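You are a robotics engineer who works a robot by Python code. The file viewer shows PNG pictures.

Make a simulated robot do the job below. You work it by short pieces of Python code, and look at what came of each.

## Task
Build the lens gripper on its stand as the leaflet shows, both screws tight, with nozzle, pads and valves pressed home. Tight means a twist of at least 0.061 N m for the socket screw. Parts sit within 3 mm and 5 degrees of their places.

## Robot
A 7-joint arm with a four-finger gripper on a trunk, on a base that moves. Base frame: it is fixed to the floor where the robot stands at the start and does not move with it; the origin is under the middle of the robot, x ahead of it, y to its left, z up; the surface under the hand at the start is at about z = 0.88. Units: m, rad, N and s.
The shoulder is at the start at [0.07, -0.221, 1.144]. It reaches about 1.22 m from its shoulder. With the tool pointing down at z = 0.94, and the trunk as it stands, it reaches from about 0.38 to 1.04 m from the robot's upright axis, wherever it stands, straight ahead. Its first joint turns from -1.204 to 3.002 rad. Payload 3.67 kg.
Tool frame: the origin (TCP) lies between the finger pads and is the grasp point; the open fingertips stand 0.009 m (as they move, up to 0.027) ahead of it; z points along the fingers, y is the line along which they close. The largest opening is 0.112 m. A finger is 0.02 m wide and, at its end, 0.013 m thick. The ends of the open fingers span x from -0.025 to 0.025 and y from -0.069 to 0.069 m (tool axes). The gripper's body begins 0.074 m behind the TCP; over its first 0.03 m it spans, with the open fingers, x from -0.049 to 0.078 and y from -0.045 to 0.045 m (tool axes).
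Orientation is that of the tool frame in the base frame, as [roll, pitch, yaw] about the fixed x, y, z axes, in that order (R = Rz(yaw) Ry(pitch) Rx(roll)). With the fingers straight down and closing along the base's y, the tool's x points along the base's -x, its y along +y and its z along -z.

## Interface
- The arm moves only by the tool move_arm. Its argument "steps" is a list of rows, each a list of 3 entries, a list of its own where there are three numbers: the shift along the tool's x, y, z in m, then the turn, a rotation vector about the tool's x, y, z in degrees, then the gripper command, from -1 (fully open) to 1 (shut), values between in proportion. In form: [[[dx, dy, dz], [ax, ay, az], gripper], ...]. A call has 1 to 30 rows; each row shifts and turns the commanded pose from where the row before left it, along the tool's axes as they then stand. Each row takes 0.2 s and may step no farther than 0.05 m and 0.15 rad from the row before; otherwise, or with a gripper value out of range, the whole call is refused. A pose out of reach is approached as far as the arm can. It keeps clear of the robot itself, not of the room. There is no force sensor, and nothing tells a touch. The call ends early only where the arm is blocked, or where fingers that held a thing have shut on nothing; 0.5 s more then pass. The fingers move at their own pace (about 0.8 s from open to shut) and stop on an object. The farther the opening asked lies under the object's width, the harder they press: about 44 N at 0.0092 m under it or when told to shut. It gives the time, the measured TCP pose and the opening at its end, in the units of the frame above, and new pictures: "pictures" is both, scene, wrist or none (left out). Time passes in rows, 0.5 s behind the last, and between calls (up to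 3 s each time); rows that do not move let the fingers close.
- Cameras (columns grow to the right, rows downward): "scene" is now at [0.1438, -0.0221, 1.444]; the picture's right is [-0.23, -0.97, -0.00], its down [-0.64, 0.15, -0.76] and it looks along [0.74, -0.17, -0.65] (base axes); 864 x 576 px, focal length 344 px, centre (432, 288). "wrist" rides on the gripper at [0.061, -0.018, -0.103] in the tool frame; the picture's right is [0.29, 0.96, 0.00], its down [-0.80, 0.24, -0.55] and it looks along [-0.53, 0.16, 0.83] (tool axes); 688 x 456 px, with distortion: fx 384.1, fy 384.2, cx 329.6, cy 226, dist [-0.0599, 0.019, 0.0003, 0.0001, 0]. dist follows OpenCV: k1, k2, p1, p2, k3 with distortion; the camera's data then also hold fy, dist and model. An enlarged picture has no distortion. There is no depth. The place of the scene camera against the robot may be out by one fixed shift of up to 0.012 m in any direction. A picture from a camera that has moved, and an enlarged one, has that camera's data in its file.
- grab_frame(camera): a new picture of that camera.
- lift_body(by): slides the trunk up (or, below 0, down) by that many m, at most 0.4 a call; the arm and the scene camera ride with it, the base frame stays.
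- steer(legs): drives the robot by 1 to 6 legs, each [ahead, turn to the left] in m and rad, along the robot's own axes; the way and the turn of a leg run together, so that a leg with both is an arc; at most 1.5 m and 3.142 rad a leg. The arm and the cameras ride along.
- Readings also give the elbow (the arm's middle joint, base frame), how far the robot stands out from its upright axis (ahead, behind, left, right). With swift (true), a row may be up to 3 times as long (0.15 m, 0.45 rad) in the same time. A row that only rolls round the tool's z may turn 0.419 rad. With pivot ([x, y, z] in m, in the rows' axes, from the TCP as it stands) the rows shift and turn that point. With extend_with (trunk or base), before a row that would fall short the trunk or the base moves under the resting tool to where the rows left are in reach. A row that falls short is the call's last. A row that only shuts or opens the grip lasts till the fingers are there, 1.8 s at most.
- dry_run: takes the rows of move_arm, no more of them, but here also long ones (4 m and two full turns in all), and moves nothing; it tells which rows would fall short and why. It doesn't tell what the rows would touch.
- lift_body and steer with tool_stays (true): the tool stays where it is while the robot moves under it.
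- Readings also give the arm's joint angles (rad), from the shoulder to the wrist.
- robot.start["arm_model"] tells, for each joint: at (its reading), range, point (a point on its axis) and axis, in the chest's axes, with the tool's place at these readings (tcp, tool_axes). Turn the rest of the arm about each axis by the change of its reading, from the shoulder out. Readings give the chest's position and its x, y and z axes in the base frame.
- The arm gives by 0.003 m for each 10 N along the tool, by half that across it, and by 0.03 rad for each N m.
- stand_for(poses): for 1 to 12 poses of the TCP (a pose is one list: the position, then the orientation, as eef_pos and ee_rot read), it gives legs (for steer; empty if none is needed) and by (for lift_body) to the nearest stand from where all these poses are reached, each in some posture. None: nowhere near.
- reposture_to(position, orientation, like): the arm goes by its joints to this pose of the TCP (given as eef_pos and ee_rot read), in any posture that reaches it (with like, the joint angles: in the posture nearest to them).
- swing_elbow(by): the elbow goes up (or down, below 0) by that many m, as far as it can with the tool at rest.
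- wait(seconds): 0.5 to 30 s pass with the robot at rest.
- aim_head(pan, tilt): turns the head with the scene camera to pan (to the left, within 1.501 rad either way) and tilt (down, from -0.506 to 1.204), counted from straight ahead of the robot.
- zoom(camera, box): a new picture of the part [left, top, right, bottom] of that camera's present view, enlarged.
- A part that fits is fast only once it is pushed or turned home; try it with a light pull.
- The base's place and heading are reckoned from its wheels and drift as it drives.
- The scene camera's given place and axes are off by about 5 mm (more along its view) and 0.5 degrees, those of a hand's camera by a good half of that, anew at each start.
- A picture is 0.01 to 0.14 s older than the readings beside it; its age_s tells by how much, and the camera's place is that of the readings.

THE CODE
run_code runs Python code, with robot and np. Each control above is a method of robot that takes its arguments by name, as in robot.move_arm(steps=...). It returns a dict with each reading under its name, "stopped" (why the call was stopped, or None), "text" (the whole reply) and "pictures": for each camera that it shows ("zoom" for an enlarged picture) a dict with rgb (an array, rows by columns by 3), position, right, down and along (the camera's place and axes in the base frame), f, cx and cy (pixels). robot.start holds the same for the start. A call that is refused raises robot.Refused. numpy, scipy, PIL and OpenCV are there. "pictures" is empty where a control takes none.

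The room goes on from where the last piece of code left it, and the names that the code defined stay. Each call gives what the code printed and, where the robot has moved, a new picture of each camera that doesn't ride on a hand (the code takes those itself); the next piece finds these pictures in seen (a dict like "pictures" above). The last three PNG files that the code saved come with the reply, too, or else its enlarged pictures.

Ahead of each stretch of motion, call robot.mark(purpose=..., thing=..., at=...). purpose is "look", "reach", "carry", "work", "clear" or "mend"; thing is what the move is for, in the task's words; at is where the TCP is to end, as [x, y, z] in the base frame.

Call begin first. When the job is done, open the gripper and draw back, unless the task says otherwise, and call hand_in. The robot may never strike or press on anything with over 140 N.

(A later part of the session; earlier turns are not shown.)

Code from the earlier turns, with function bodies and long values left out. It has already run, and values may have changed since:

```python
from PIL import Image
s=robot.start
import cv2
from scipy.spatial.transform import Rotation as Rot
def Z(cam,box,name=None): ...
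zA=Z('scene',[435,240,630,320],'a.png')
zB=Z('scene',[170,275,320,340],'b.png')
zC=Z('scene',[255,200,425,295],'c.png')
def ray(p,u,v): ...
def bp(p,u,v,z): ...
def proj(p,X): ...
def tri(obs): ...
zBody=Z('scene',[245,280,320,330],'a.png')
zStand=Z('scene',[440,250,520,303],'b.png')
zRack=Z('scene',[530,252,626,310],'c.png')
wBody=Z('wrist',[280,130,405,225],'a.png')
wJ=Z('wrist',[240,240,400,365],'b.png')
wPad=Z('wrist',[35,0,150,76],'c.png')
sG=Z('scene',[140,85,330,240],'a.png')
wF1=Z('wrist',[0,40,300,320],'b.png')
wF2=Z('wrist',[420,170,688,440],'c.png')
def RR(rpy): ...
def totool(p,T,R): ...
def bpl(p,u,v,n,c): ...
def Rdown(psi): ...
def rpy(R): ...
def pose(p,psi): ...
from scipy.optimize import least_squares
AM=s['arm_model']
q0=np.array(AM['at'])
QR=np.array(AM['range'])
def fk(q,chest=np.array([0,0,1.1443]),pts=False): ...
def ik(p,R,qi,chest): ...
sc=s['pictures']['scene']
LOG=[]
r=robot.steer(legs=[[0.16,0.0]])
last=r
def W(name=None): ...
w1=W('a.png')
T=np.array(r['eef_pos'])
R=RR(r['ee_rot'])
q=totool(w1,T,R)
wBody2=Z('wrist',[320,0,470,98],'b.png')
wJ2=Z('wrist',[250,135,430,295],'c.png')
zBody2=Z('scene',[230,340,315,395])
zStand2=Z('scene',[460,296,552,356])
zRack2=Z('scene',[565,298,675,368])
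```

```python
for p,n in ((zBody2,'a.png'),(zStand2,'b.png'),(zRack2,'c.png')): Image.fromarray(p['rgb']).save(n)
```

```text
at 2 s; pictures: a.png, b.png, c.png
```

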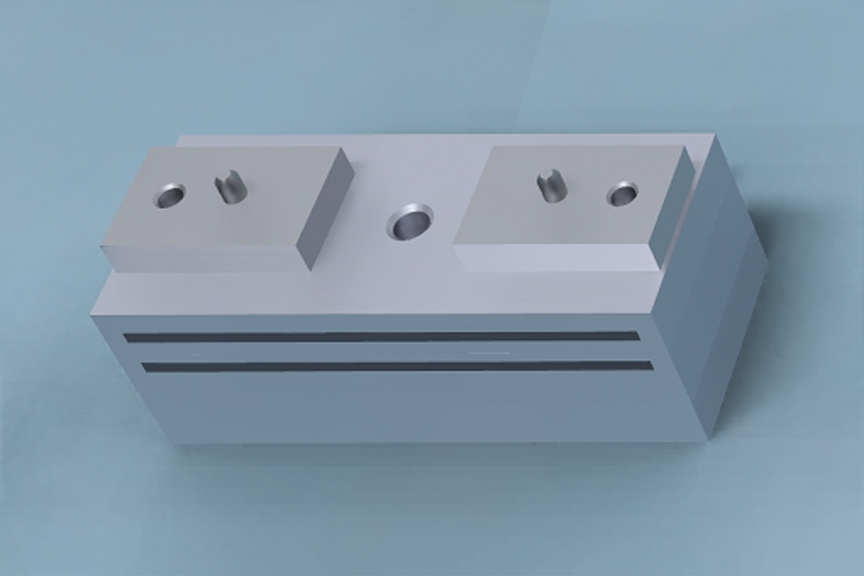

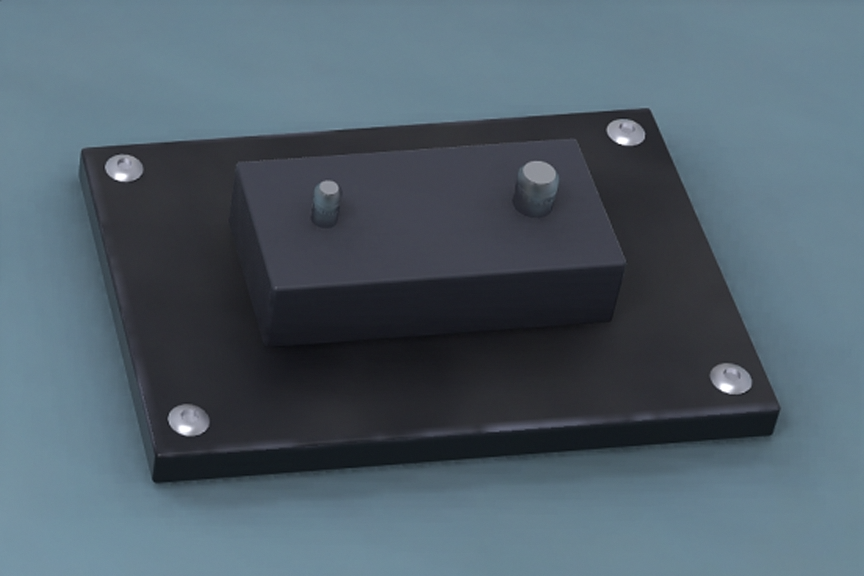

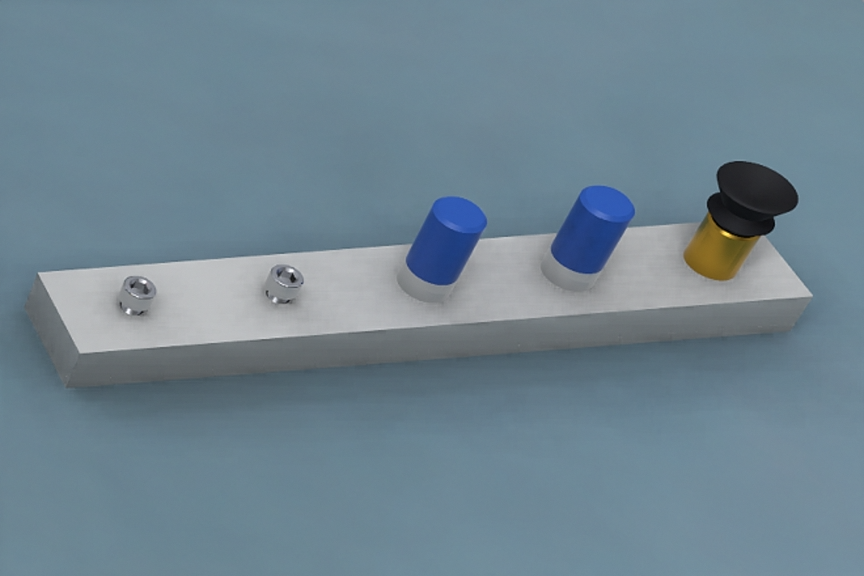

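```python
for p in (zBody,zStand,zRack,zA,zB,zC,sG): p['cam']='s';p['st']=0
for p in (wBody,wJ,wPad,wF1,wF2): p['cam']='w';p['st']=0
for p in (zBody2,zStand2,zRack2): p['cam']='s';p['st']=1
for p in (wBody2,wJ2): p['cam']='w';p['st']=1
PV={};PP={}
def par(n,v,sd): PV[n]=float(v);PP[n]=(float(v),sd)
for c,a,b in (('s',.008,.009),('w',.0025,.005)):
    for k in 'xyz': par(c+'t'+k,0,a);par(c+'r'+k,0,b)
par('d0x',0,.002);par('d0y',0,.001);par('d0a',0,.002)
def Rz(a): c,s_=np.cos(a),np.sin(a);return np.array([[c,-s_,0],[s_,c,0],[0,0,1]])
def orth(M): u,_,vt=np.linalg.svd(M);return u@vt
def cor(p,P=None):
    P=P or PV;c=p['cam'];q=dict(p)
    if 'C' not in p: p['C']=orth(np.stack([p['right'],p['down'],p['along']],1))
    C=p['C']
    pos=p['position']+C@np.array([P[c+'t'+k] for k in 'xyz'])
    C=C@cv2.Rodrigues(np.array([P[c+'r'+k] for k in 'xyz']))[0]
    if p['st']==0:
        D=Rz(P['d0a']);pos=D@pos+[P['d0x'],P['d0y'],0];C=D@C
    q['position']=pos;q['right'],q['down'],q['along']=C.T
    return q
def O(P,o,l,z=None): return np.array([P[o+'x'],P[o+'y'],P['tz'] if z is None else z])+Rz(P[o+'a'])@np.array(l)
OBS=[];EXTRA=[]
def ob(p,fn,u,v,sd=1.5): OBS.append((p,fn,u,v,sd))
def solve(free=None,show=True,obs=None,extra=None):
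    obs=OBS if obs is None else obs;extra=EXTRA if extra is None else extra
    names=list(free or PV);sd=np.array([PP[n][1] for n in names]);m=np.array([PP[n][0] for n in names])
    def f(x):
        P=dict(PV);P.update(zip(names,m+x*sd));cache={};res=[]
        for p,fn,u,v,s_ in obs:
            if id(p) not in cache: cache[id(p)]=cor(p,P)
            res.append((proj(cache[id(p)],fn(P))[0]-[u,v])/s_)
        for e in extra: res.append(np.atleast_1d(e(P)))
        return np.concatenate(res+[x])
    o=least_squares(f,(np.array([PV[n] for n in names])-m)/sd,loss='soft_l1',f_scale=2)
    PV.update(zip(names,m+o.x*sd));cov=np.sqrt(np.diag(np.linalg.inv(o.jac.T@o.jac)))*sd
    e=np.linalg.norm(o.fun[:2*len(obs)].reshape(-1,2),axis=1)
    print('rms',np.sqrt((e**2).mean()),'bad',[(i,obs[i][2:4],round(float(e[i]),1)) for i in np.where(e>3)[0]])
    if show: print('  '.join(f'{n}={PV[n]:.4f}({c*1e3:.1f})' for n,c in zip(names,cov) if show is True or any(n.startswith(k) for k in show)))
par('tz',.88,.005)
# body frame: x along the length, ledge toward -y
par('B0x',.756,.02);par('B0y',.183,.02);par('B0a',np.radians(77),.1)
for n,v in dict(bL=.05,bW=.02,bH=.04,slH=.048,slW=.012,slO=.048,slI=.014,hs=.04,pin=.029,pinH=.055,leH=.018,leW=.038,leL=.032,vx=.021,vy=.03).items(): par(n,v,.004)
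BF={'h+':lambda P:[P['hs'],0,P['slH']],'h-':lambda P:[-P['hs'],0,P['slH']],'mid':lambda P:[0,0,P['bH']],
'p+':lambda P:[P['pin'],0,P['pinH']],'p-':lambda P:[-P['pin'],0,P['pinH']],
'v+':lambda P:[P['vx'],-P['vy'],P['leH']],'v-':lambda P:[-P['vx'],-P['vy'],P['leH']],
'l+':lambda P:[P['leL'],-P['leW'],P['leH']],'l-':lambda P:[-P['leL'],-P['leW'],P['leH']]}
for a,sa in (('+',1),('-',-1)):
    for b,sb in (('+',1),('-',-1)):
        BF['t'+a+b]=lambda P,sa=sa,sb=sb:[sa*P['bL'],sb*P['bW'],P['bH']]
        BF['b'+a+b]=lambda P,sa=sa,sb=sb:[sa*P['bL'],sb*P['bW'],0]
        BF['so'+a+b]=lambda P,sa=sa,sb=sb:[sa*P['slO'],sb*P['slW'],P['slH']]
        BF['si'+a+b]=lambda P,sa=sa,sb=sb:[sa*P['slI'],sb*P['slW'],P['slH']]
def obs(p,o,F,d,sd=1.5,z=None):
    for k,(u,v) in d.items(): ob(p,lambda P,k=k:O(P,o,F[k](P),None if z is None else z(P)),u,v,sd)
obs(zBody,'B0',BF,{'h+':(161,231),'h-':(594,229),'mid':(390,261),'t++':(88,337),'t-+':(623,333),'t--':(682,188),'b-+':(677,481),'b++':(161,484),'so++':(97,271),'si++':(283,270),'so-+':(619,267),'si+-':(324,192),'so--':(653,190)})
obs(zBody2,'B0',BF,{'h+':(169,195),'h-':(622,194),'mid':(410,221),'t++':(90,316),'t-+':(652,313),'t--':(716,133),'t+-':(182,136),'b-+':(710,441),'b++':(173,443),'so++':(100,246),'si++':(296,245),'so-+':(648,244),'si+-':(341,147),'so--':(685,145)})
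obs(wBody,'B0',BF,{'h+':(487,366),'h-':(190,211),'mid':(341,274),'t++':(560,304),'t-+':(198,109),'t--':(118,245),'t+-':(471,424),'b-+':(206,45),'so++':(538,347),'si++':(417,283),'so-+':(183,157),'l+':(376,400),'l-':(149,286),'p+':(447,357),'p-':(235,247)})
obs(wBody2,'B0',BF,{'h+':(506,307),'h-':(179,85),'mid':(342,193),'t++':(590,234),'t--':(87,151),'t+-':(473,404),'so++':(568,280),'so+-':(502,374),'si++':(435,186),'si+-':(371,286),'so--':(116,115),'l+':(351,411),'l-':(105,255),'p+':(466,281),'p-':(232,122),'v+':(331,350),'v-':(172,247)})
# stand frame: x to the robot's right (thick pin), -y toward the robot
par('Sx',.775,.02);par('Sy',-.29,.02);par('Sa',np.radians(-97.5),.1)
for n,v in dict(plL=.07,plW=.05,plH=.01,scL=.061,scW=.041,scH=.012,peL=.04,peN=.03,peF=.018,peH=.03,spx=.025,spH=.04,ply=0.0).items(): par(n,v,.006)
SF={'p+':lambda P:[P['spx'],0,P['spH']],'p-':lambda P:[-P['spx'],0,P['spH']]}
for a,sa in (('+',1),('-',-1)):
    for b,sb in (('+',1),('-',-1)):
        SF['t'+a+b]=lambda P,sa=sa,sb=sb:[sa*P['plL'],P['ply']+sb*P['plW'],P['plH']]
        SF['b'+a+b]=lambda P,sa=sa,sb=sb:[sa*P['plL'],P['ply']+sb*P['plW'],0]
        SF['s'+a+b]=lambda P,sa=sa,sb=sb:[sa*P['scL'],P['ply']+sb*P['scW'],P['scH']]
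        SF['e'+a+b]=lambda P,sa=sa,sb=sb:[sa*P['peL'],P['peF'] if sb>0 else -P['peN'],P['peH']]
obs(zStand,'S',SF,{'p+':(544,196),'p-':(336,211),'t-+':(105,200),'t++':(673,164),'t+-':(778,418),'t--':(161,459),'b--':(160,493),'b+-':(774,451),'s-+':(145,216),'s++':(648,184),'s+-':(732,395),'s--':(194,431),'e-+':(251,197),'e++':(589,176),'e+-':(628,281),'e--':(277,304)},2)
obs(zStand2,'S',SF,{'p+':(539,172),'p-':(328,188),'t-+':(82,149),'t++':(649,108),'t+-':(780,406),'t--':(156,455),'b--':(154,483),'b+-':(772,434),'s-+':(124,168),'s++':(626,132),'s+-':(731,379),'s--':(189,420),'e-+':(237,163),'e++':(577,139),'e+-':(625,263),'e--':(274,289)},2)
solve()
```

```text
rms 0.5057008313803828 bad []
stx=-0.0025(3.4)  srx=-0.0049(1.2)  sty=0.0011(2.7)  sry=-0.0038(3.2)  stz=0.0016(3.9)  srz=0.0064(3.2)  wtx=-0.0003(2.4)  wrx=-0.0024(3.3)  wty=-0.0001(2.4)  wry=-0.0000(3.4)  wtz=-0.0002(2.2)  wrz=-0.0060(4.1)  d0x=-0.0006(1.2)  d0y=0.0009(0.7)  d0a=-0.0010(0.7)  tz=0.8803(3.5)  B0x=0.7582(2.7)  B0y=0.1865(2.7)  B0a=1.3394(4.4)  bL=0.0503(0.4)  bW=0.0201(0.2)  bH=0.0403(0.4)  slH=0.0484(0.4)  slW=0.0110(0.1)  slO=0.0493(0.4)  slI=0.0141(0.2)  hs=0.0413(0.3)  pin=0.0292(0.3)  pinH=0.0543(0.7)  leH=0.0169(0.8)  leW=0.0382(0.4)  leL=0.0343(0.3)  vx=0.0220(0.3)  vy=0.0293(0.3)  Sx=0.7676(3.4)  Sy=-0.2866(4.0)  Sa=-1.7109(4.6)  plL=0.0700(0.6)  plW=0.0474(0.4)  plH=0.0097(0.4)  scL=0.0614(0.5)  scW=0.0392(0.4)  scH=0.0105(0.4)  peL=0.0400(0.4)  peN=0.0202(0.9)  peF=0.0191(0.9)  peH=0.0297(0.7)  spx=0.0241(0.3)  spH=0.0395(0.8)  ply=-0.0005(0.8)
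at 2 s; pictures: none, as the robot has not moved
```

```python
for n,v in dict(bL=.05,bW=.02,bH=.04,slH=.048,slW=.011,slO=.049,slI=.014,hs=.041,pin=.029,vx=.022,vy=.029,leL=.034,leW=.038,plL=.07,peL=.04,spx=.024).items(): par(n,v,.00005)
for n,v in dict(plH=.01,peH=.03,ply=0).items(): par(n,v,.0002)
MP=np.array([.0609,-.019,-.1035]);MC=orth(np.array([[.2876,.9578,.0007],[-.7975,.2402,-.5533],[-.5301,.1586,.8330]]).T)
def G(w): return float(np.clip(1-2*w/.112,-1,1))
def tip(w): return .009+np.sqrt(.055**2-(w/2-.0155)**2)-.0372
def camtool(p):
    C=orth(np.stack([p['right'],p['down'],p['along']],1));R=C@MC.T;return p['position']-R@MP,R
def psi_of(R): return np.degrees(np.arctan2(R[1,0],R[0,0]))%360
def Z(cam,box,name=None):
    r=robot.zoom(camera=cam,box=[int(round(b)) for b in box]);p=r['pictures']['zoom'];p['cam']=cam[0];p['st']=1
    if name: Image.fromarray(p['rgb']).save(name)
    return p
def W(name=None):
    p=robot.grab_frame(camera='wrist')['pictures']['wrist'];p['cam']='w';p['st']=1
    if name: Image.fromarray(p['rgb']).save(name)
    return p
SC=dict(last['pictures']['scene']);SC['cam']='s';SC['st']=1
def ZS(X,w=90,name=None):
    u,v=proj(cor(SC),X)[0];h=w*2/3;return Z('scene',[u-w/2,v-h/2,u+w/2,v+h/2],name)
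def ZW(X,w=130,name=None):
    u,v=proj(cor(WP),X)[0];h=w*.657
    u=np.clip(u,w/2,688-w/2);v=np.clip(v,h/2,456-h/2)
    return Z('wrist',[u-w/2,v-h/2,u+w/2,v+h/2],name)
WP=W();MT,MR=camtool(WP);CT,CR=MT.copy(),MR.copy();CG=-1.;CPSI=180.
def rows_for(poses):
    T,R=CT,CR;rows=[]
    for p,Rn,g in poses:
        rows.append([[float(v) for v in R.T@(p-T)],[float(v) for v in np.degrees(Rot.from_matrix(R.T@Rn).as_rotvec())],float(g)]);T,R=p,Rn
    return rows
def state(r):
    global WP,MT,MR,last
    last=r;WP=W();MT,MR=camtool(WP);LOG.append((r,{k:v for k,v in WP.items() if k!='rgb'},CT.copy(),CR.copy()))
    print('t',r['clock'],'stop',r['stopped'],'| T',MT,'psi %.2f'%psi_of(MR),'| err mm',np.round((MT-CT)*1e3,2),'mrad',np.round(Rot.from_matrix(MR@CR.T).as_rotvec()*1e3,1),'| open',r['opening'],'| q',r['joint angles'],'chest z',r['chest position'][2])
def run(poses,dry=False,**kw):
    global CT,CR,CG,CPSI
    if dry: print(robot.dry_run(steps=rows_for(poses[:30]))['text']);return
    for i in range(0,len(poses),30):
        ch=poses[i:i+30];r=robot.move_arm(steps=rows_for(ch),**kw)
        for _,Rn,_ in ch: CPSI+= (psi_of(Rn)-CPSI+180)%360-180
        CT,CR,CG=np.array(ch[-1][0]),ch[-1][1],ch[-1][2]
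        if r['stopped']: print(r['text']);break
    state(r);return r
def sm(t): t=np.clip(t,0,1);return t*t*(3-2*t)
def curve(pts,psi=None,w=None,v=.046,av=8.2,rad=.05,rot=(0,1),gr=(0,.8),start=None):
    """rounded polyline from the commanded pose; yaw and opening change on the way"""
    T0_,ps0,g0=start or (CT,CPSI,CG)
    P=[np.array(T0_,float)]+[np.array(p,float) for p in pts];psi=ps0 if psi is None else psi;g1=g0 if w is None else G(w)
    D=[P[0]]
    for i in range(1,len(P)-1):
        a,b,c=P[i-1:i+2];la,lc=np.linalg.norm(a-b),np.linalg.norm(c-b)
        A=b+(a-b)/la*min(rad,la/2);C=b+(c-b)/lc*min(rad*1.5,lc/2)
        D+=list(np.linspace(D[-1],A,60)[1:])+[(1-t)**2*A+2*t*(1-t)*b+t*t*C for t in np.linspace(0,1,40)[1:]]
    D=np.array(D+list(np.linspace(D[-1],P[-1],60)[1:]));ds=np.linalg.norm(np.diff(D,axis=0),axis=1)+1e-9;S=np.r_[0,np.cumsum(ds)];S/=S[-1]
    PS=ps0+(psi-ps0)*np.clip((S-rot[0])/(rot[1]-rot[0]),0,1)
    tt=np.r_[0,np.cumsum(np.maximum(ds/v,np.abs(np.diff(PS))/av))]
    n=int(np.ceil(tt[-1]+(1.3 if tt[-1]>1.5 else 0)));wt=np.ones(n)
    if tt[-1]>1.5: wt[0]=.55;wt[-1]=.4;wt[-2]=.75
    ts=np.cumsum(wt)/wt.sum()*tt[-1];out=[]
    for t in ts:
        s_=np.interp(t,tt,S)
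        out.append((np.array([np.interp(t,tt,D[:,k]) for k in range(3)]),Rdown(np.interp(t,tt,PS)),g0+(g1-g0)*np.clip((s_-gr[0])/(gr[1]-gr[0]),0,1)))
    return out
def mark(pu,th,at): robot.mark(purpose=pu,thing=th,at=[round(float(v),4) for v in at])
B=np.array([PV['B0x'],PV['B0y'],.928])
mark('reach','gripper body',B)
run(curve([B+[0,0,.07]],np.degrees(PV['B0a'])+180,w=.064))
W('a.png');wB3=ZW(B+[0,0,-.01],300,'b.png');ZS(B+[0,0,.03],140,'c.png');
```

```text
t 4.6 stop None | T [0.7576 0.1868 0.9965] psi 256.53 | err mm [-0.6   0.32 -1.46] mrad [-1.4  5.7 -3.7] | open 0.0647 | q [2.416, -0.077, 0.827, 1.824, -0.641, -0.852, -0.162] chest z 1.1447
at 5 s; pictures: scene, a.png, b.png, c.png
```

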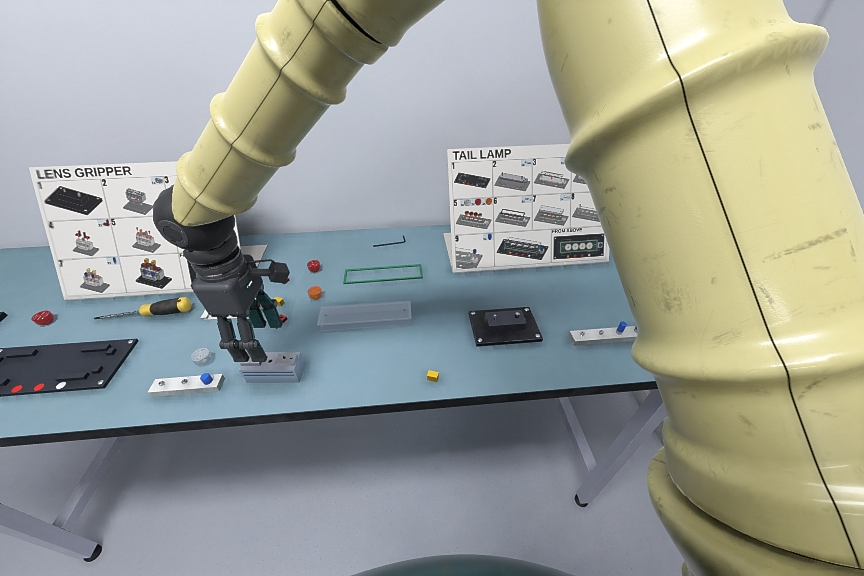

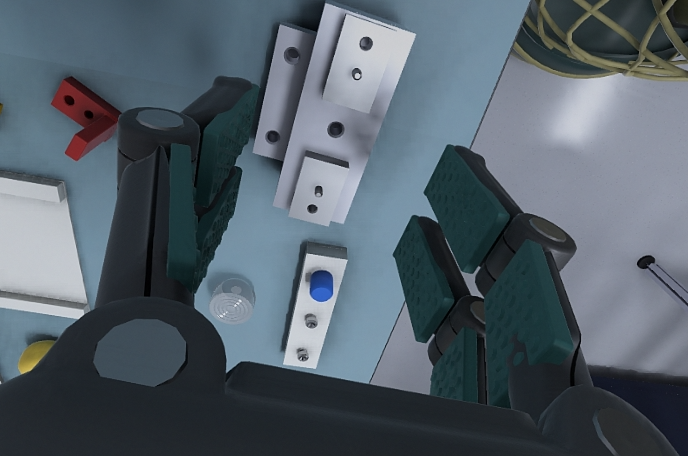

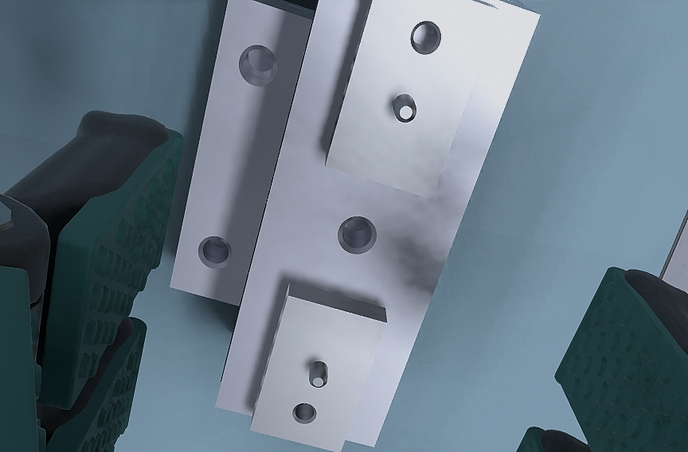

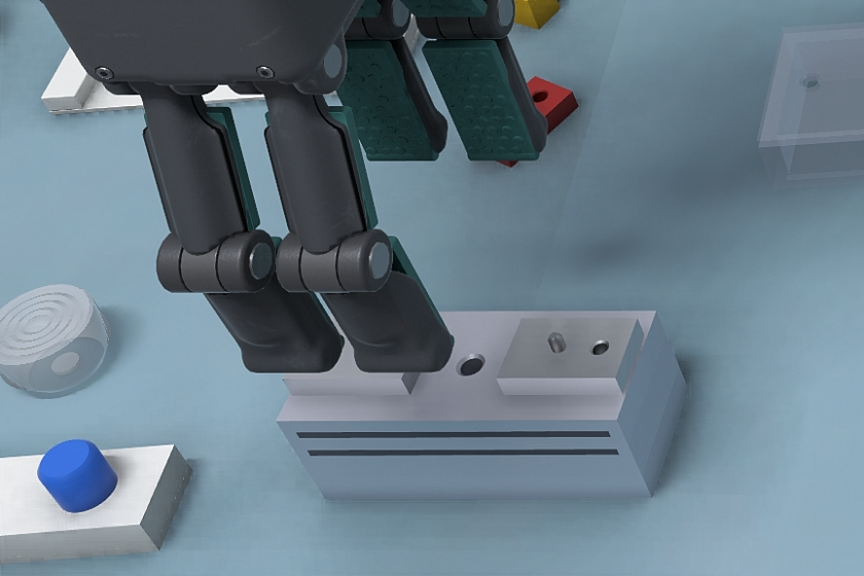

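```python
obs(wB3,'B0',BF,{'h-':(426,37),'h+':(305,413),'mid':(357,235),'t-+':(541,14),'t++':(375,447),'t+-':(216,407),'si+-':(288,295),'si++':(387,321),'so+-':(250,430),'l+':(170,288),'p+':(318,381),'p-':(406,113),'v+':(214,252),'v-':(258,65)})
solve(show=['s','w','tz','B0','S','d0','leH'])
```

```text
rms 0.5763869722944688 bad []
stx=-0.0026(1.8)  srx=-0.0048(1.2)  sty=0.0007(2.0)  sry=-0.0026(3.2)  stz=0.0025(1.8)  srz=0.0045(3.0)  wtx=-0.0013(0.8)  wrx=-0.0013(2.6)  wty=-0.0013(1.4)  wry=-0.0000(3.0)  wtz=-0.0006(1.9)  wrz=-0.0070(3.9)  d0x=0.0002(0.2)  d0y=0.0012(0.7)  d0a=-0.0015(0.6)  tz=0.8821(2.2)  B0x=0.7568(0.5)  B0y=0.1845(0.5)  B0a=1.3407(4.3)  slH=0.0480(0.0)  slW=0.0110(0.0)  slO=0.0490(0.0)  slI=0.0140(0.0)  leH=0.0167(0.5)  Sx=0.7665(1.9)  Sy=-0.2867(0.7)  Sa=-1.7088(4.5)  scL=0.0612(0.2)  scW=0.0391(0.2)  scH=0.0106(0.3)  spx=0.0240(0.0)  spH=0.0399(0.4)
at 5 s; pictures: none, as the robot has not moved
```

```python
def hold(g,n=1,base=None):
    p,R=(CT.copy(),CR.copy()) if base is None else base[-1][:2]
    return [(p,R,g)]*n
B=np.array([PV['B0x'],PV['B0y'],.9315])
ps=curve([B+[.0004,0,0]],np.degrees(PV['B0a'])+180.1,v=.03)
run(ps+hold(1,1,ps))
W('a.png');wB4=Z('wrist',[130,20,560,400],'b.png');ZS(B+[0,0,-.01],140,'c.png');
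```

```text
t 6.7 stop None | T [0.7563 0.184  0.9305] psi 256.87 | err mm [-0.85 -0.45 -1.  ] mrad [-0.   1.  -0.8] | open 0.0401 | q [2.351, -0.126, 0.773, 1.84, -0.691, -0.745, -0.134] chest z 1.1449
at 7 s; pictures: scene, a.png, b.png, c.png
```

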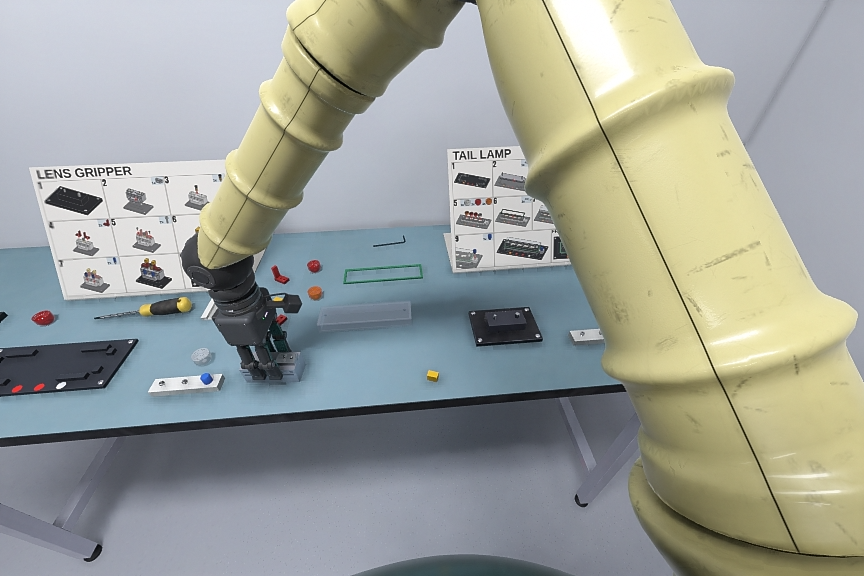

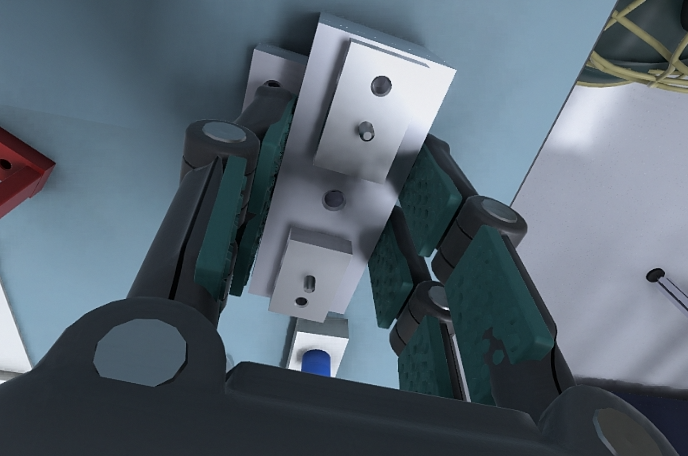

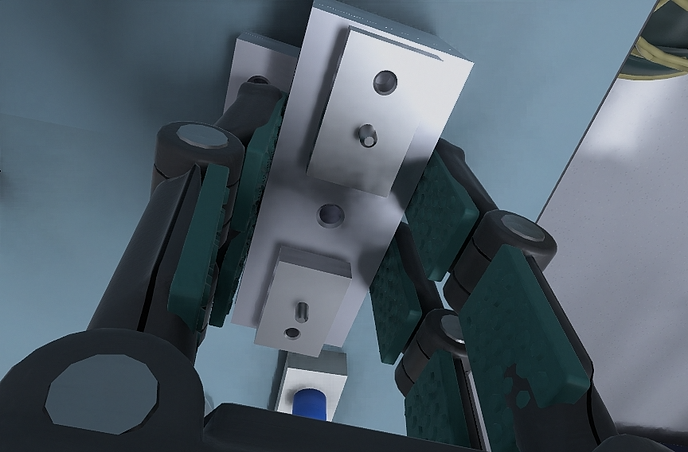

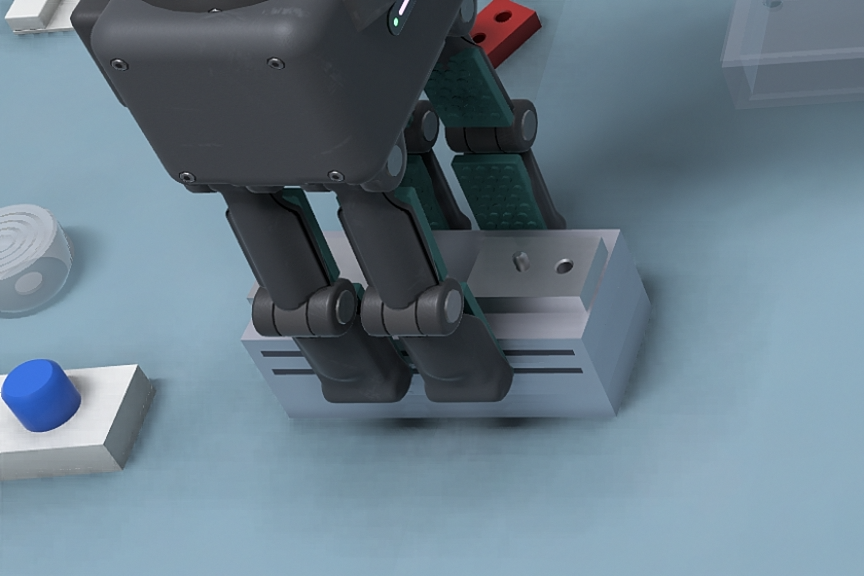

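```python
def fakecam(T,R):
    C=R@MC;p={k:v for k,v in WP.items() if k not in('rgb','C')};p['position']=T+R@MP;p['right'],p['down'],p['along']=C.T;return cor(p)
S=np.array([PV['Sx'],PV['Sy'],0]);Spsi=np.degrees(PV['Sa'])+180
ps=curve([[*CT[:2],1.05],S+[0,0,1.05],S+[0,0,.985]],Spsi,rot=(.06,.9))
pts=np.array([O(PV,'S',SF[k](PV)) for k in('p+','p-','s++','s+-','s-+','s--')])
for i,(p,R,g) in enumerate(ps): print(i,p,round(psi_of(R)),np.round(proj(fakecam(p,R),pts)).astype(int).tolist())
wB5=Z('wrist',[230,0,520,200],'a.png');wB6=Z('wrist',[200,160,440,325],'b.png')
```

```text
0 [0.7572 0.1845 0.9565] 257 [[26, 4540], [-95, 8329], [327, 7294], [-1139, 9298], [6956, 102747], [-27494, 202221]]
1 [0.7572 0.1845 0.9863] 251 [[999, 14486], [3026, 42761], [3311, 26896], [-1003, 30518], [638275, 3719090], [-162890, 6954360]]
2 [0.7572 0.1836 1.0103] 243 [[14462, 71555], [95024, 445565], [44927, 171590], [14491, 136015], [720107273178456, 2289522003918972], [92654320955, 779985022498]]
3 [0.7574 0.1729 1.0315] 235 [[553371, 1594088], [81317831, 226281029], [3503022, 8538371], [618143, 2509920], [-765412, -1664699], [-1399182, -5532547]]
4 [0.7578 0.1526 1.0439] 227 [[49570600551, 98857018401], [-11145825, -21787648], [-5462949803, -9582185791], [7660156248, 19752816625], [-23192, -37926], [-39659, -103795]]
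5 [0.7583 0.1291 1.049 ] 218 [[-3315904, -4946869], [-104043, -153765], [-728488, -973006], [-8837161, -16461193], [-3212, -4242], [-5451, -10892]]
6 [0.7587 0.1051 1.05  ] 210 [[-75195, -87334], [-9705, -11358], [-34838, -36527], [-159689, -228476], [-870, -977], [-1357, -2316]]
7 [0.7592 0.081  1.05  ] 202 [[-8063, -7490], [-1918, -1845], [-4941, -4140], [-15747, -18011], [-360, -330], [-479, -763]]
8 [0.7597 0.057  1.05  ] 194 [[-1724, -1283], [-631, -487], [-1271, -826], [-3040, -2867], [-188, -110], [-219, -333]]
9 [0.7602 0.0329 1.05  ] 186 [[-616, -328], [-300, -151], [-518, -210], [-946, -729], [-97, 4], [-110, -155]]
10 [0.7606 0.0089 1.05  ] 178 [[-310, -68], [-164, -10], [-279, -12], [-428, -238], [-30, 78], [-44, -55]]
11 [ 0.7611 -0.0152  1.05  ] 170 [[-176, 49], [-80, 72], [-161, 88], [-240, -58], [28, 131], [8, 13]]
12 [ 0.7616 -0.0393  1.05  ] 162 [[-90, 119], [-14, 127], [-79, 152], [-140, 38], [82, 168], [55, 60]]
13 [ 0.7621 -0.0633  1.05  ] 154 [[-22, 168], [44, 165], [-12, 198], [-70, 100], [133, 194], [99, 93]]
14 [ 0.7625 -0.0874  1.05  ] 145 [[37, 201], [97, 191], [47, 229], [-12, 143], [181, 209], [139, 114]]
15 [ 0.763  -0.1114  1.05  ] 137 [[90, 223], [145, 205], [100, 251], [39, 174], [226, 214], [177, 125]]
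16 [ 0.7635 -0.1355  1.05  ] 129 [[138, 235], [190, 211], [150, 263], [85, 194], [268, 212], [211, 126]]
17 [ 0.764  -0.1596  1.05  ] 121 [[182, 238], [230, 207], [196, 268], [126, 205], [307, 201], [241, 120]]
18 [ 0.7644 -0.1836  1.05  ] 113 [[222, 234], [266, 196], [237, 265], [163, 209], [342, 182], [267, 105]]
19 [ 0.7649 -0.2077  1.05  ] 105 [[256, 223], [296, 177], [275, 256], [195, 206], [373, 154], [286, 84]]
20 [ 0.7654 -0.2317  1.05  ] 97 [[285, 205], [320, 150], [309, 241], [223, 198], [398, 119], [299, 55]]
21 [ 0.7659 -0.2557  1.0485] 89 [[308, 181], [337, 116], [338, 220], [244, 185], [415, 75], [303, 21]]
22 [ 0.7664 -0.2807  1.036 ] 82 [[321, 156], [346, 78], [358, 200], [254, 172], [428, 25], [298, -22]]
23 [ 0.7665 -0.2867  1.0032] 82 [[321, 171], [350, 82], [363, 217], [246, 186], [446, 19], [294, -36]]
24 [ 0.7665 -0.2867  0.985 ] 82 [[320, 187], [352, 92], [365, 233], [240, 200], [456, 23], [290, -37]]
at 7 s; pictures: a.png, b.png
```

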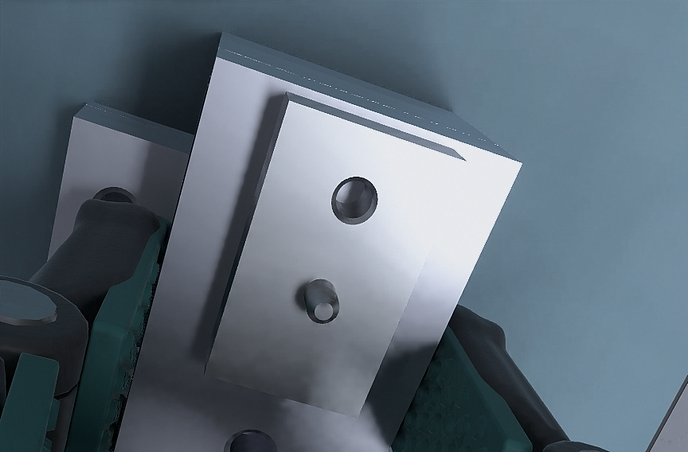

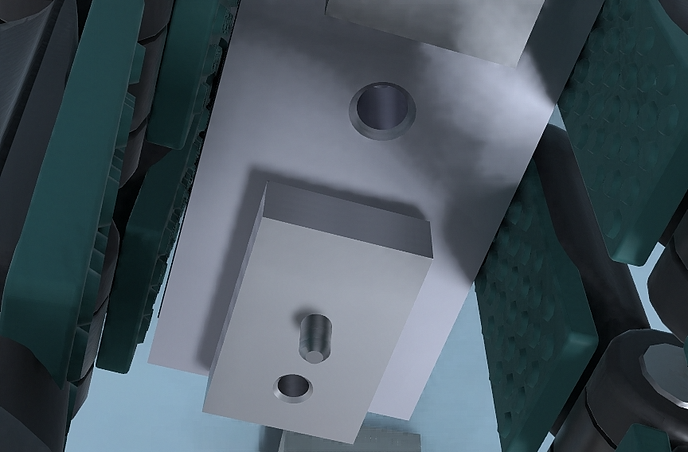

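```python
par('B1x',PV['B0x'],.002);par('B1y',PV['B0y'],.002);par('B1a',PV['B0a'],.02)
obs(wB5,'B1',BF,{'h-':(354.5,200.5),'p-':(324,311),'t-+':(522,163),'t--':(217,57),'b--':(221,31),'so--':(288,101),'so-+':(467,161)})
obs(wB6,'B1',BF,{'mid':(382.5,111),'h+':(293,388.5),'p+':(314,357),'t+-':(148,363),'t++':(409,420),'so+-':(202,411),'so++':(353,445),'si+-':(262,218),'si++':(433,258)})
mark('carry','gripper body',S+[0,0,.96])
run(ps[:16])
W('a.png');wS1=Z('wrist',[0,95,215,290],'b.png')
```

```text
t 10.5 stop None | T [ 0.7626 -0.1122  1.0465] psi 137.46 | err mm [-0.39 -0.74 -3.55] mrad [2.9 2.9 3. ] | open 0.0401 | q [2.787, -0.028, 0.216, 2.114, -0.072, -0.679, 1.012] chest z 1.1435
at 10 s; pictures: scene, a.png, b.png
```

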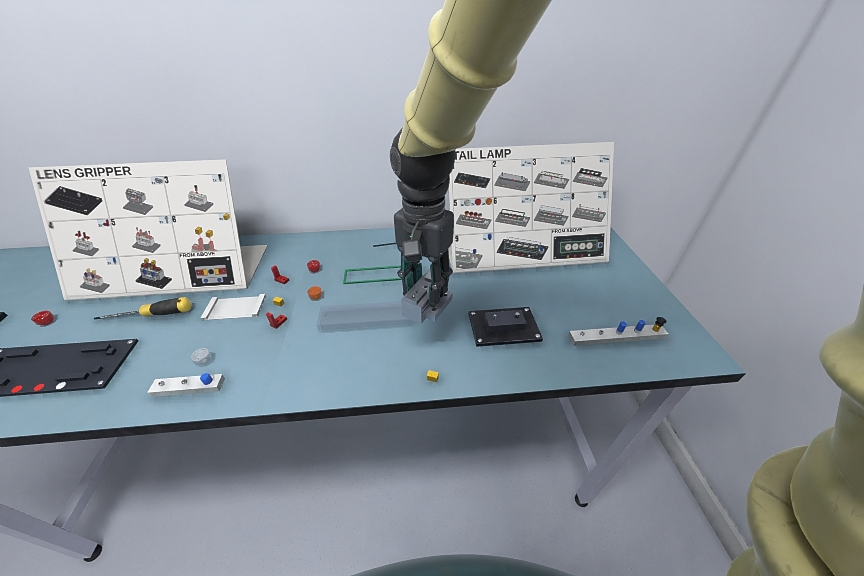

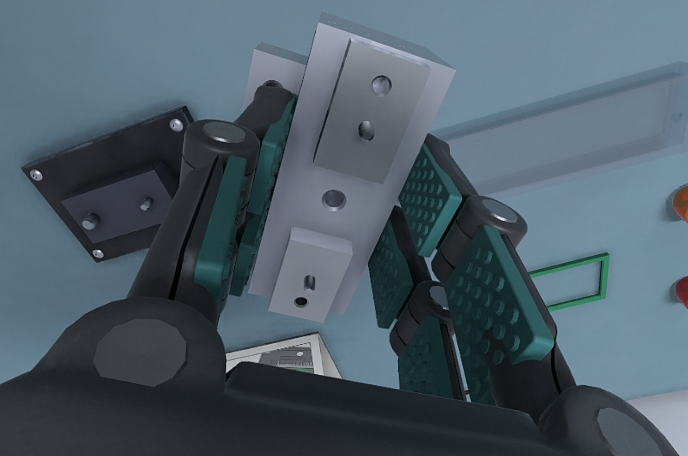

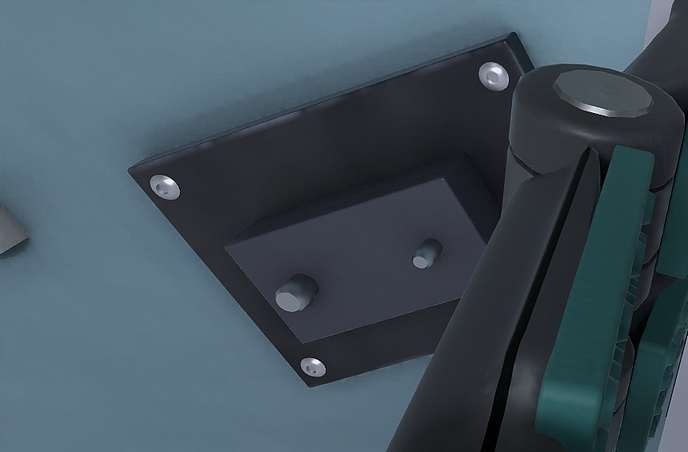

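```python
obs(wS1,'S',SF,{'p+':(288,301),'p-':(420,262),'s+-':(165,187),'s--':(494,76),'s++':(313,367),'t+-':(127,170),'t++':(310,388),'t--':(507,38),'e+-':(224,247),'e--':(443,178),'e++':(302,343)},1.5)
Tg,Rg=camtool(wB5)
def ex_body(P):
    l=Rg.T@(O(P,'B1',[0,0,.03])-Tg);a=Rg.T@Rz(P['B1a'])[:,0]
    return [l[1]/.0004,a[1]/.003]
EXTRA.append(ex_body)
solve(show=['st','sr','w','tz','B','S','d0','leH'])
for r,p,ct,cr in LOG:
    T=np.array(r['eef_pos']);R=RR(r['ee_rot']);Tf,Rf=fk(np.array(r['joint angles']),np.array(r['chest position']));Tm,Rm=camtool(p)
    print(R.T@(p['position']-T),Rf.T@(p['position']-Tf),Rot.from_matrix(Rm.T@R).as_rotvec(),Rot.from_matrix(Rm.T@Rf).as_rotvec())
sH1=ZS(MT+[0,0,-.02],100,'a.png');print(sH1['position'],sH1['along'],zStand2['position'],zStand2['along'])
wB7=Z('wrist',[230,0,520,200],'b.png')
Z('scene',[165,170,245,295],'c.png');
```

```text
rms 0.650703573176451 bad []
stx=-0.0033(1.1)  srx=-0.0049(1.1)  sty=0.0009(1.8)  sry=-0.0034(1.7)  stz=0.0032(1.5)  srz=0.0040(1.1)  wtx=-0.0016(0.4)  wrx=0.0025(1.4)  wty=0.0001(1.3)  wry=0.0028(1.7)  wtz=0.0000(1.8)  wrz=-0.0067(1.7)  d0x=0.0004(0.2)  d0y=0.0010(0.5)  d0a=-0.0015(0.5)  tz=0.8822(2.2)  B0x=0.7565(0.3)  B0y=0.1852(0.3)  B0a=1.3415(2.0)  leH=0.0163(0.4)  Sx=0.7665(0.6)  Sy=-0.2852(0.3)  Sa=-1.7070(2.2)  B1x=0.7569(0.3)  B1y=0.1841(0.4)  B1a=1.3420(2.0)
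[ 0.0595 -0.0171 -0.1036] [ 0.0603 -0.0189 -0.1028] [0.0006 0.0013 0.0001] [ 0.0025  0.0028 -0.0002]
[ 0.0615 -0.0182 -0.1046] [ 0.062  -0.0185 -0.1024] [-0.0006  0.0017 -0.0039] [-0.0007  0.0003 -0.0028]
[ 0.0608 -0.0187 -0.104 ] [ 0.0608 -0.0187 -0.1043] [-0.0004  0.0009  0.0041] [0.0002 0.0001 0.001 ]
[ 0.3055 -0.022   1.4441] [ 0.7354 -0.1734 -0.6551] [ 0.3047 -0.022   1.4441] [ 0.7359 -0.1734 -0.6545]
at 10 s; pictures: a.png, b.png, c.png
```

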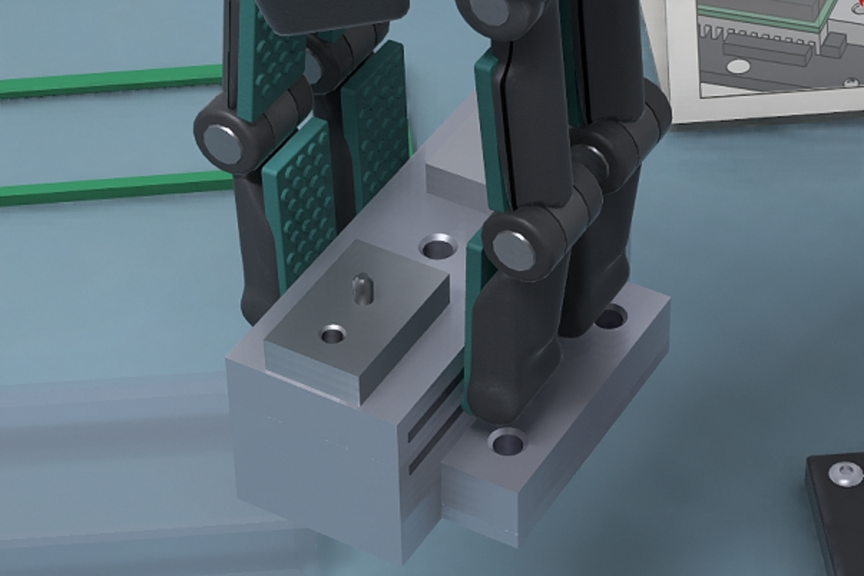

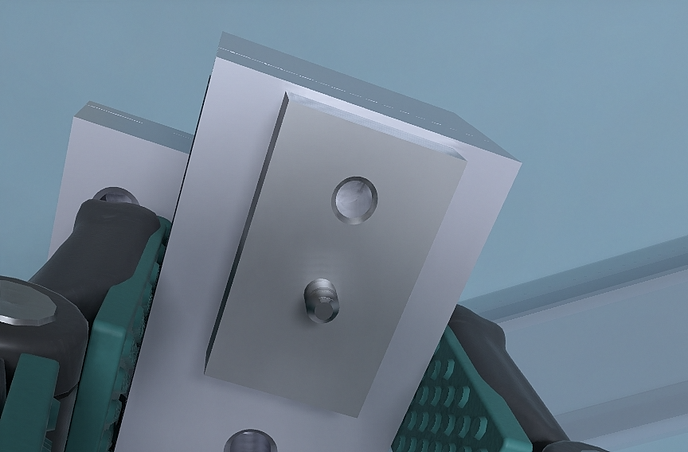

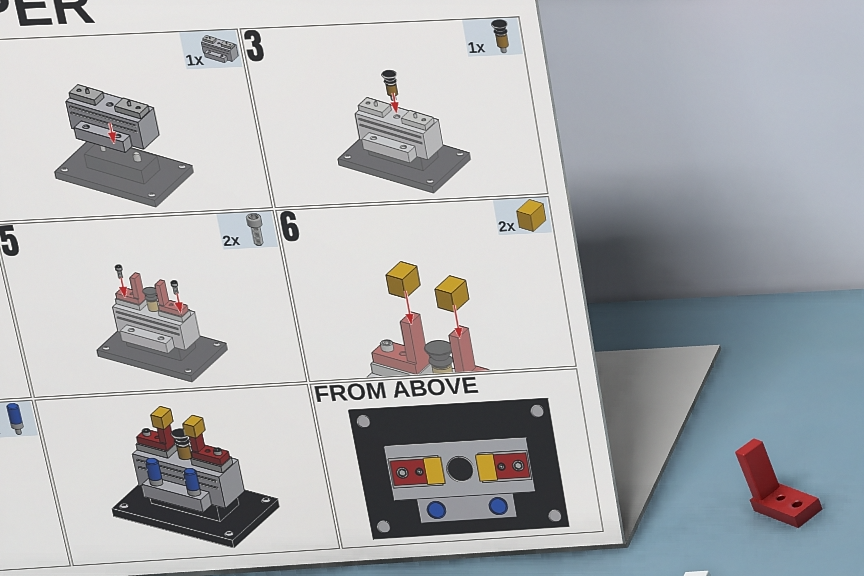

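```python
def obsheld(p,T,R,o,F,d,Tg,Rg,sd=1.5):
    for k,(u,v) in d.items(): ob(p,lambda P,k=k:T+R@Rg.T@(O(P,o,F[k](P))-Tg),u,v,sd)
obsheld(sH1,MT.copy(),MR.copy(),'B1',BF,{'h-':(333,334),'mid':(437,246),'v-':(508,441),'t-+':(225,357),'t--':(398,422),'b--':(402,564),'b-+':(237,499),'so-+':(264,341),'so--':(358,376),'l-':(518,490),'l+':(671,296),'si--':(449,272)},Tg,Rg)
solve(show=['st','sr','w','tz','B','S','d0','leH'])
def heldB(T,R,l=(0,0,0)): return T+R@Rg.T@(O(PV,'B1',l)-Tg)
lb=Rg.T@(O(PV,'B1',[0,0,0])-Tg);Rb=Rg.T@Rz(PV['B1a']);print(lb,Rb)
Rt=Rz(PV['Sa'])@Rb.T;Tt=O(PV,'S',[0,0,PV['peH']])-Rt@lb;print(Tt,psi_of(Rt))
run(curve([[Tt[0],Tt[1],1.045],Tt+[0,0,.018]],psi_of(Rt),rot=(0,.8)))
print('body in stand frame',Rz(PV['Sa']).T@(heldB(MT,MR)-O(PV,'S',[0,0,0])))
W('a.png');sS3=ZS(O(PV,'S',[0,0,.04]),110,'b.png')
```

```text
rms 0.7109990557477152 bad []
stx=-0.0038(0.9)  srx=-0.0038(0.9)  sty=0.0020(1.8)  sry=-0.0027(1.6)  stz=0.0032(1.5)  srz=0.0043(1.0)  wtx=-0.0012(0.2)  wrx=0.0036(1.0)  wty=0.0003(1.2)  wry=0.0016(1.2)  wtz=0.0001(1.8)  wrz=-0.0062(1.6)  d0x=0.0004(0.2)  d0y=0.0012(0.5)  d0a=-0.0015(0.5)  tz=0.8821(2.2)  B0x=0.7563(0.2)  B0y=0.1852(0.2)  B0a=1.3406(1.9)  leH=0.0162(0.3)  Sx=0.7663(0.5)  Sy=-0.2851(0.3)  Sa=-1.7077(2.1)  B1x=0.7566(0.2)  B1y=0.1841(0.2)  B1a=1.3410(1.8)
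[-0.0002 -0.0003  0.0484] [[-1.     -0.0007  0.0003]
 [-0.0007  1.      0.001 ]
 [-0.0003  0.001  -1.    ]]
[ 0.7666 -0.2849  0.9604] 82.19312702530274
t 12.9 stop None | T [ 0.7672 -0.2854  0.9785] psi 82.00 | err mm [ 0.6  -0.5   0.18] mrad [ 2.   4.4 -3.4] | open 0.0401 | q [2.674, -0.03, -0.157, 2.147, 0.188, -0.546, 1.421] chest z 1.1436
body in stand frame [0.0004 0.0004 0.048 ]
at 13 s; pictures: scene, a.png, b.png
```

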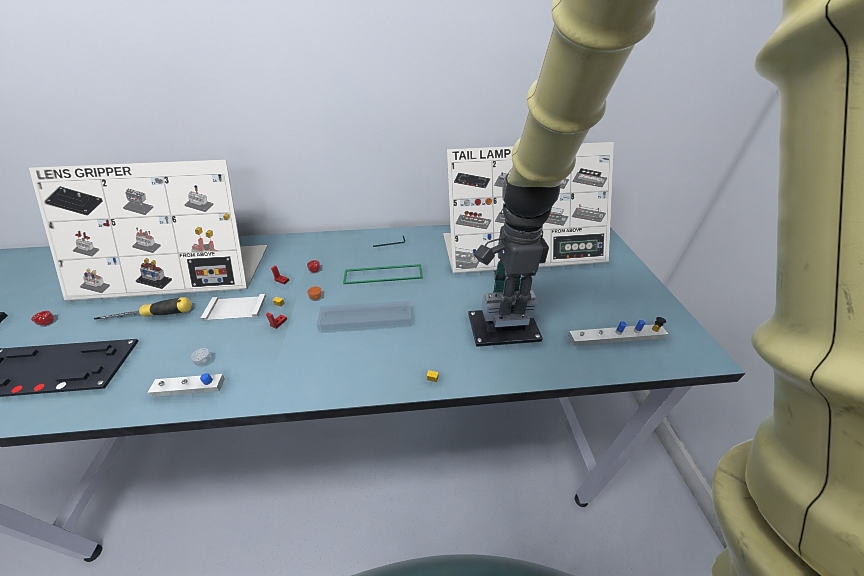

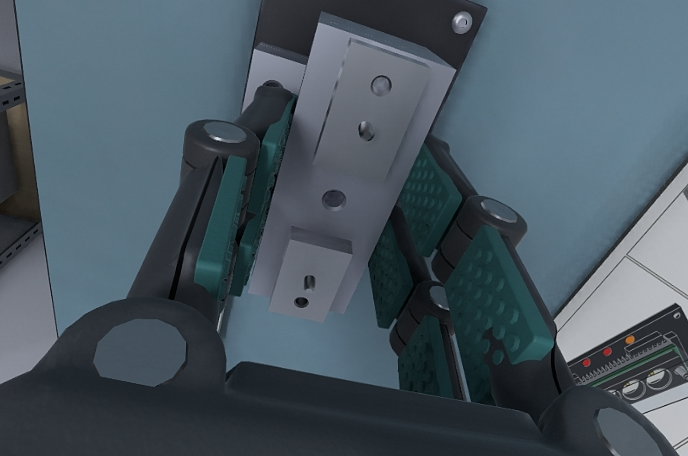

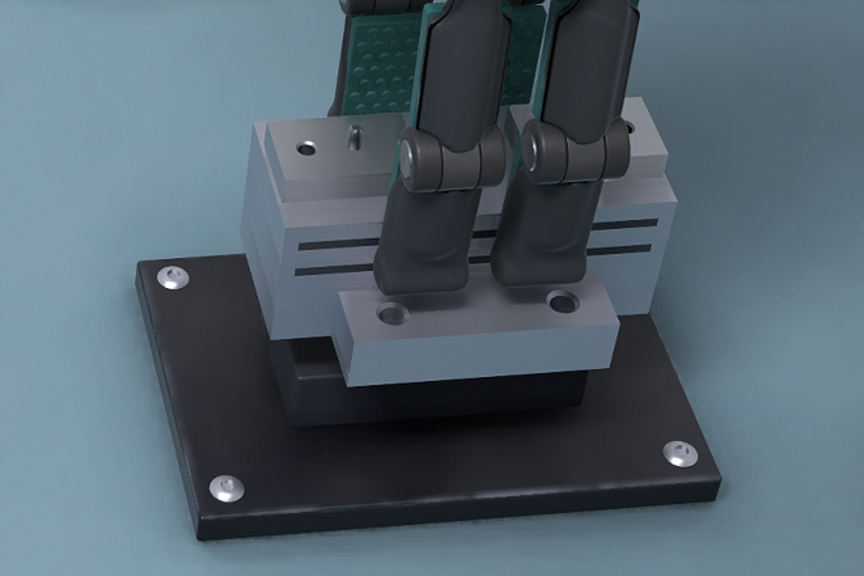

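```python
obsheld(sS3,MT.copy(),MR.copy(),'B1',BF,{'h-':(306,149),'v-':(393,313),'v+':(563,301),'t-+':(253,122),'t--':(286,224),'t+-':(677,200),'b--':(272,340),'b+-':(654,313),'l-':(356,343),'l+':(619,324)},Tg,Rg)
obs(sS3,'S',SF,{'s-+':(173,277),'s--':(227,488),'s+-':(680,454)})
wS2=Z('wrist',[400,0,520,80],'a.png')
print(proj(cor(wS2),[O(PV,'S',SF[k](PV)) for k in ('s-+','t-+')]))
```

```text
[[326.6914 128.3411]
 [467.6994  43.1975]]
at 13 s; pictures: a.png
```

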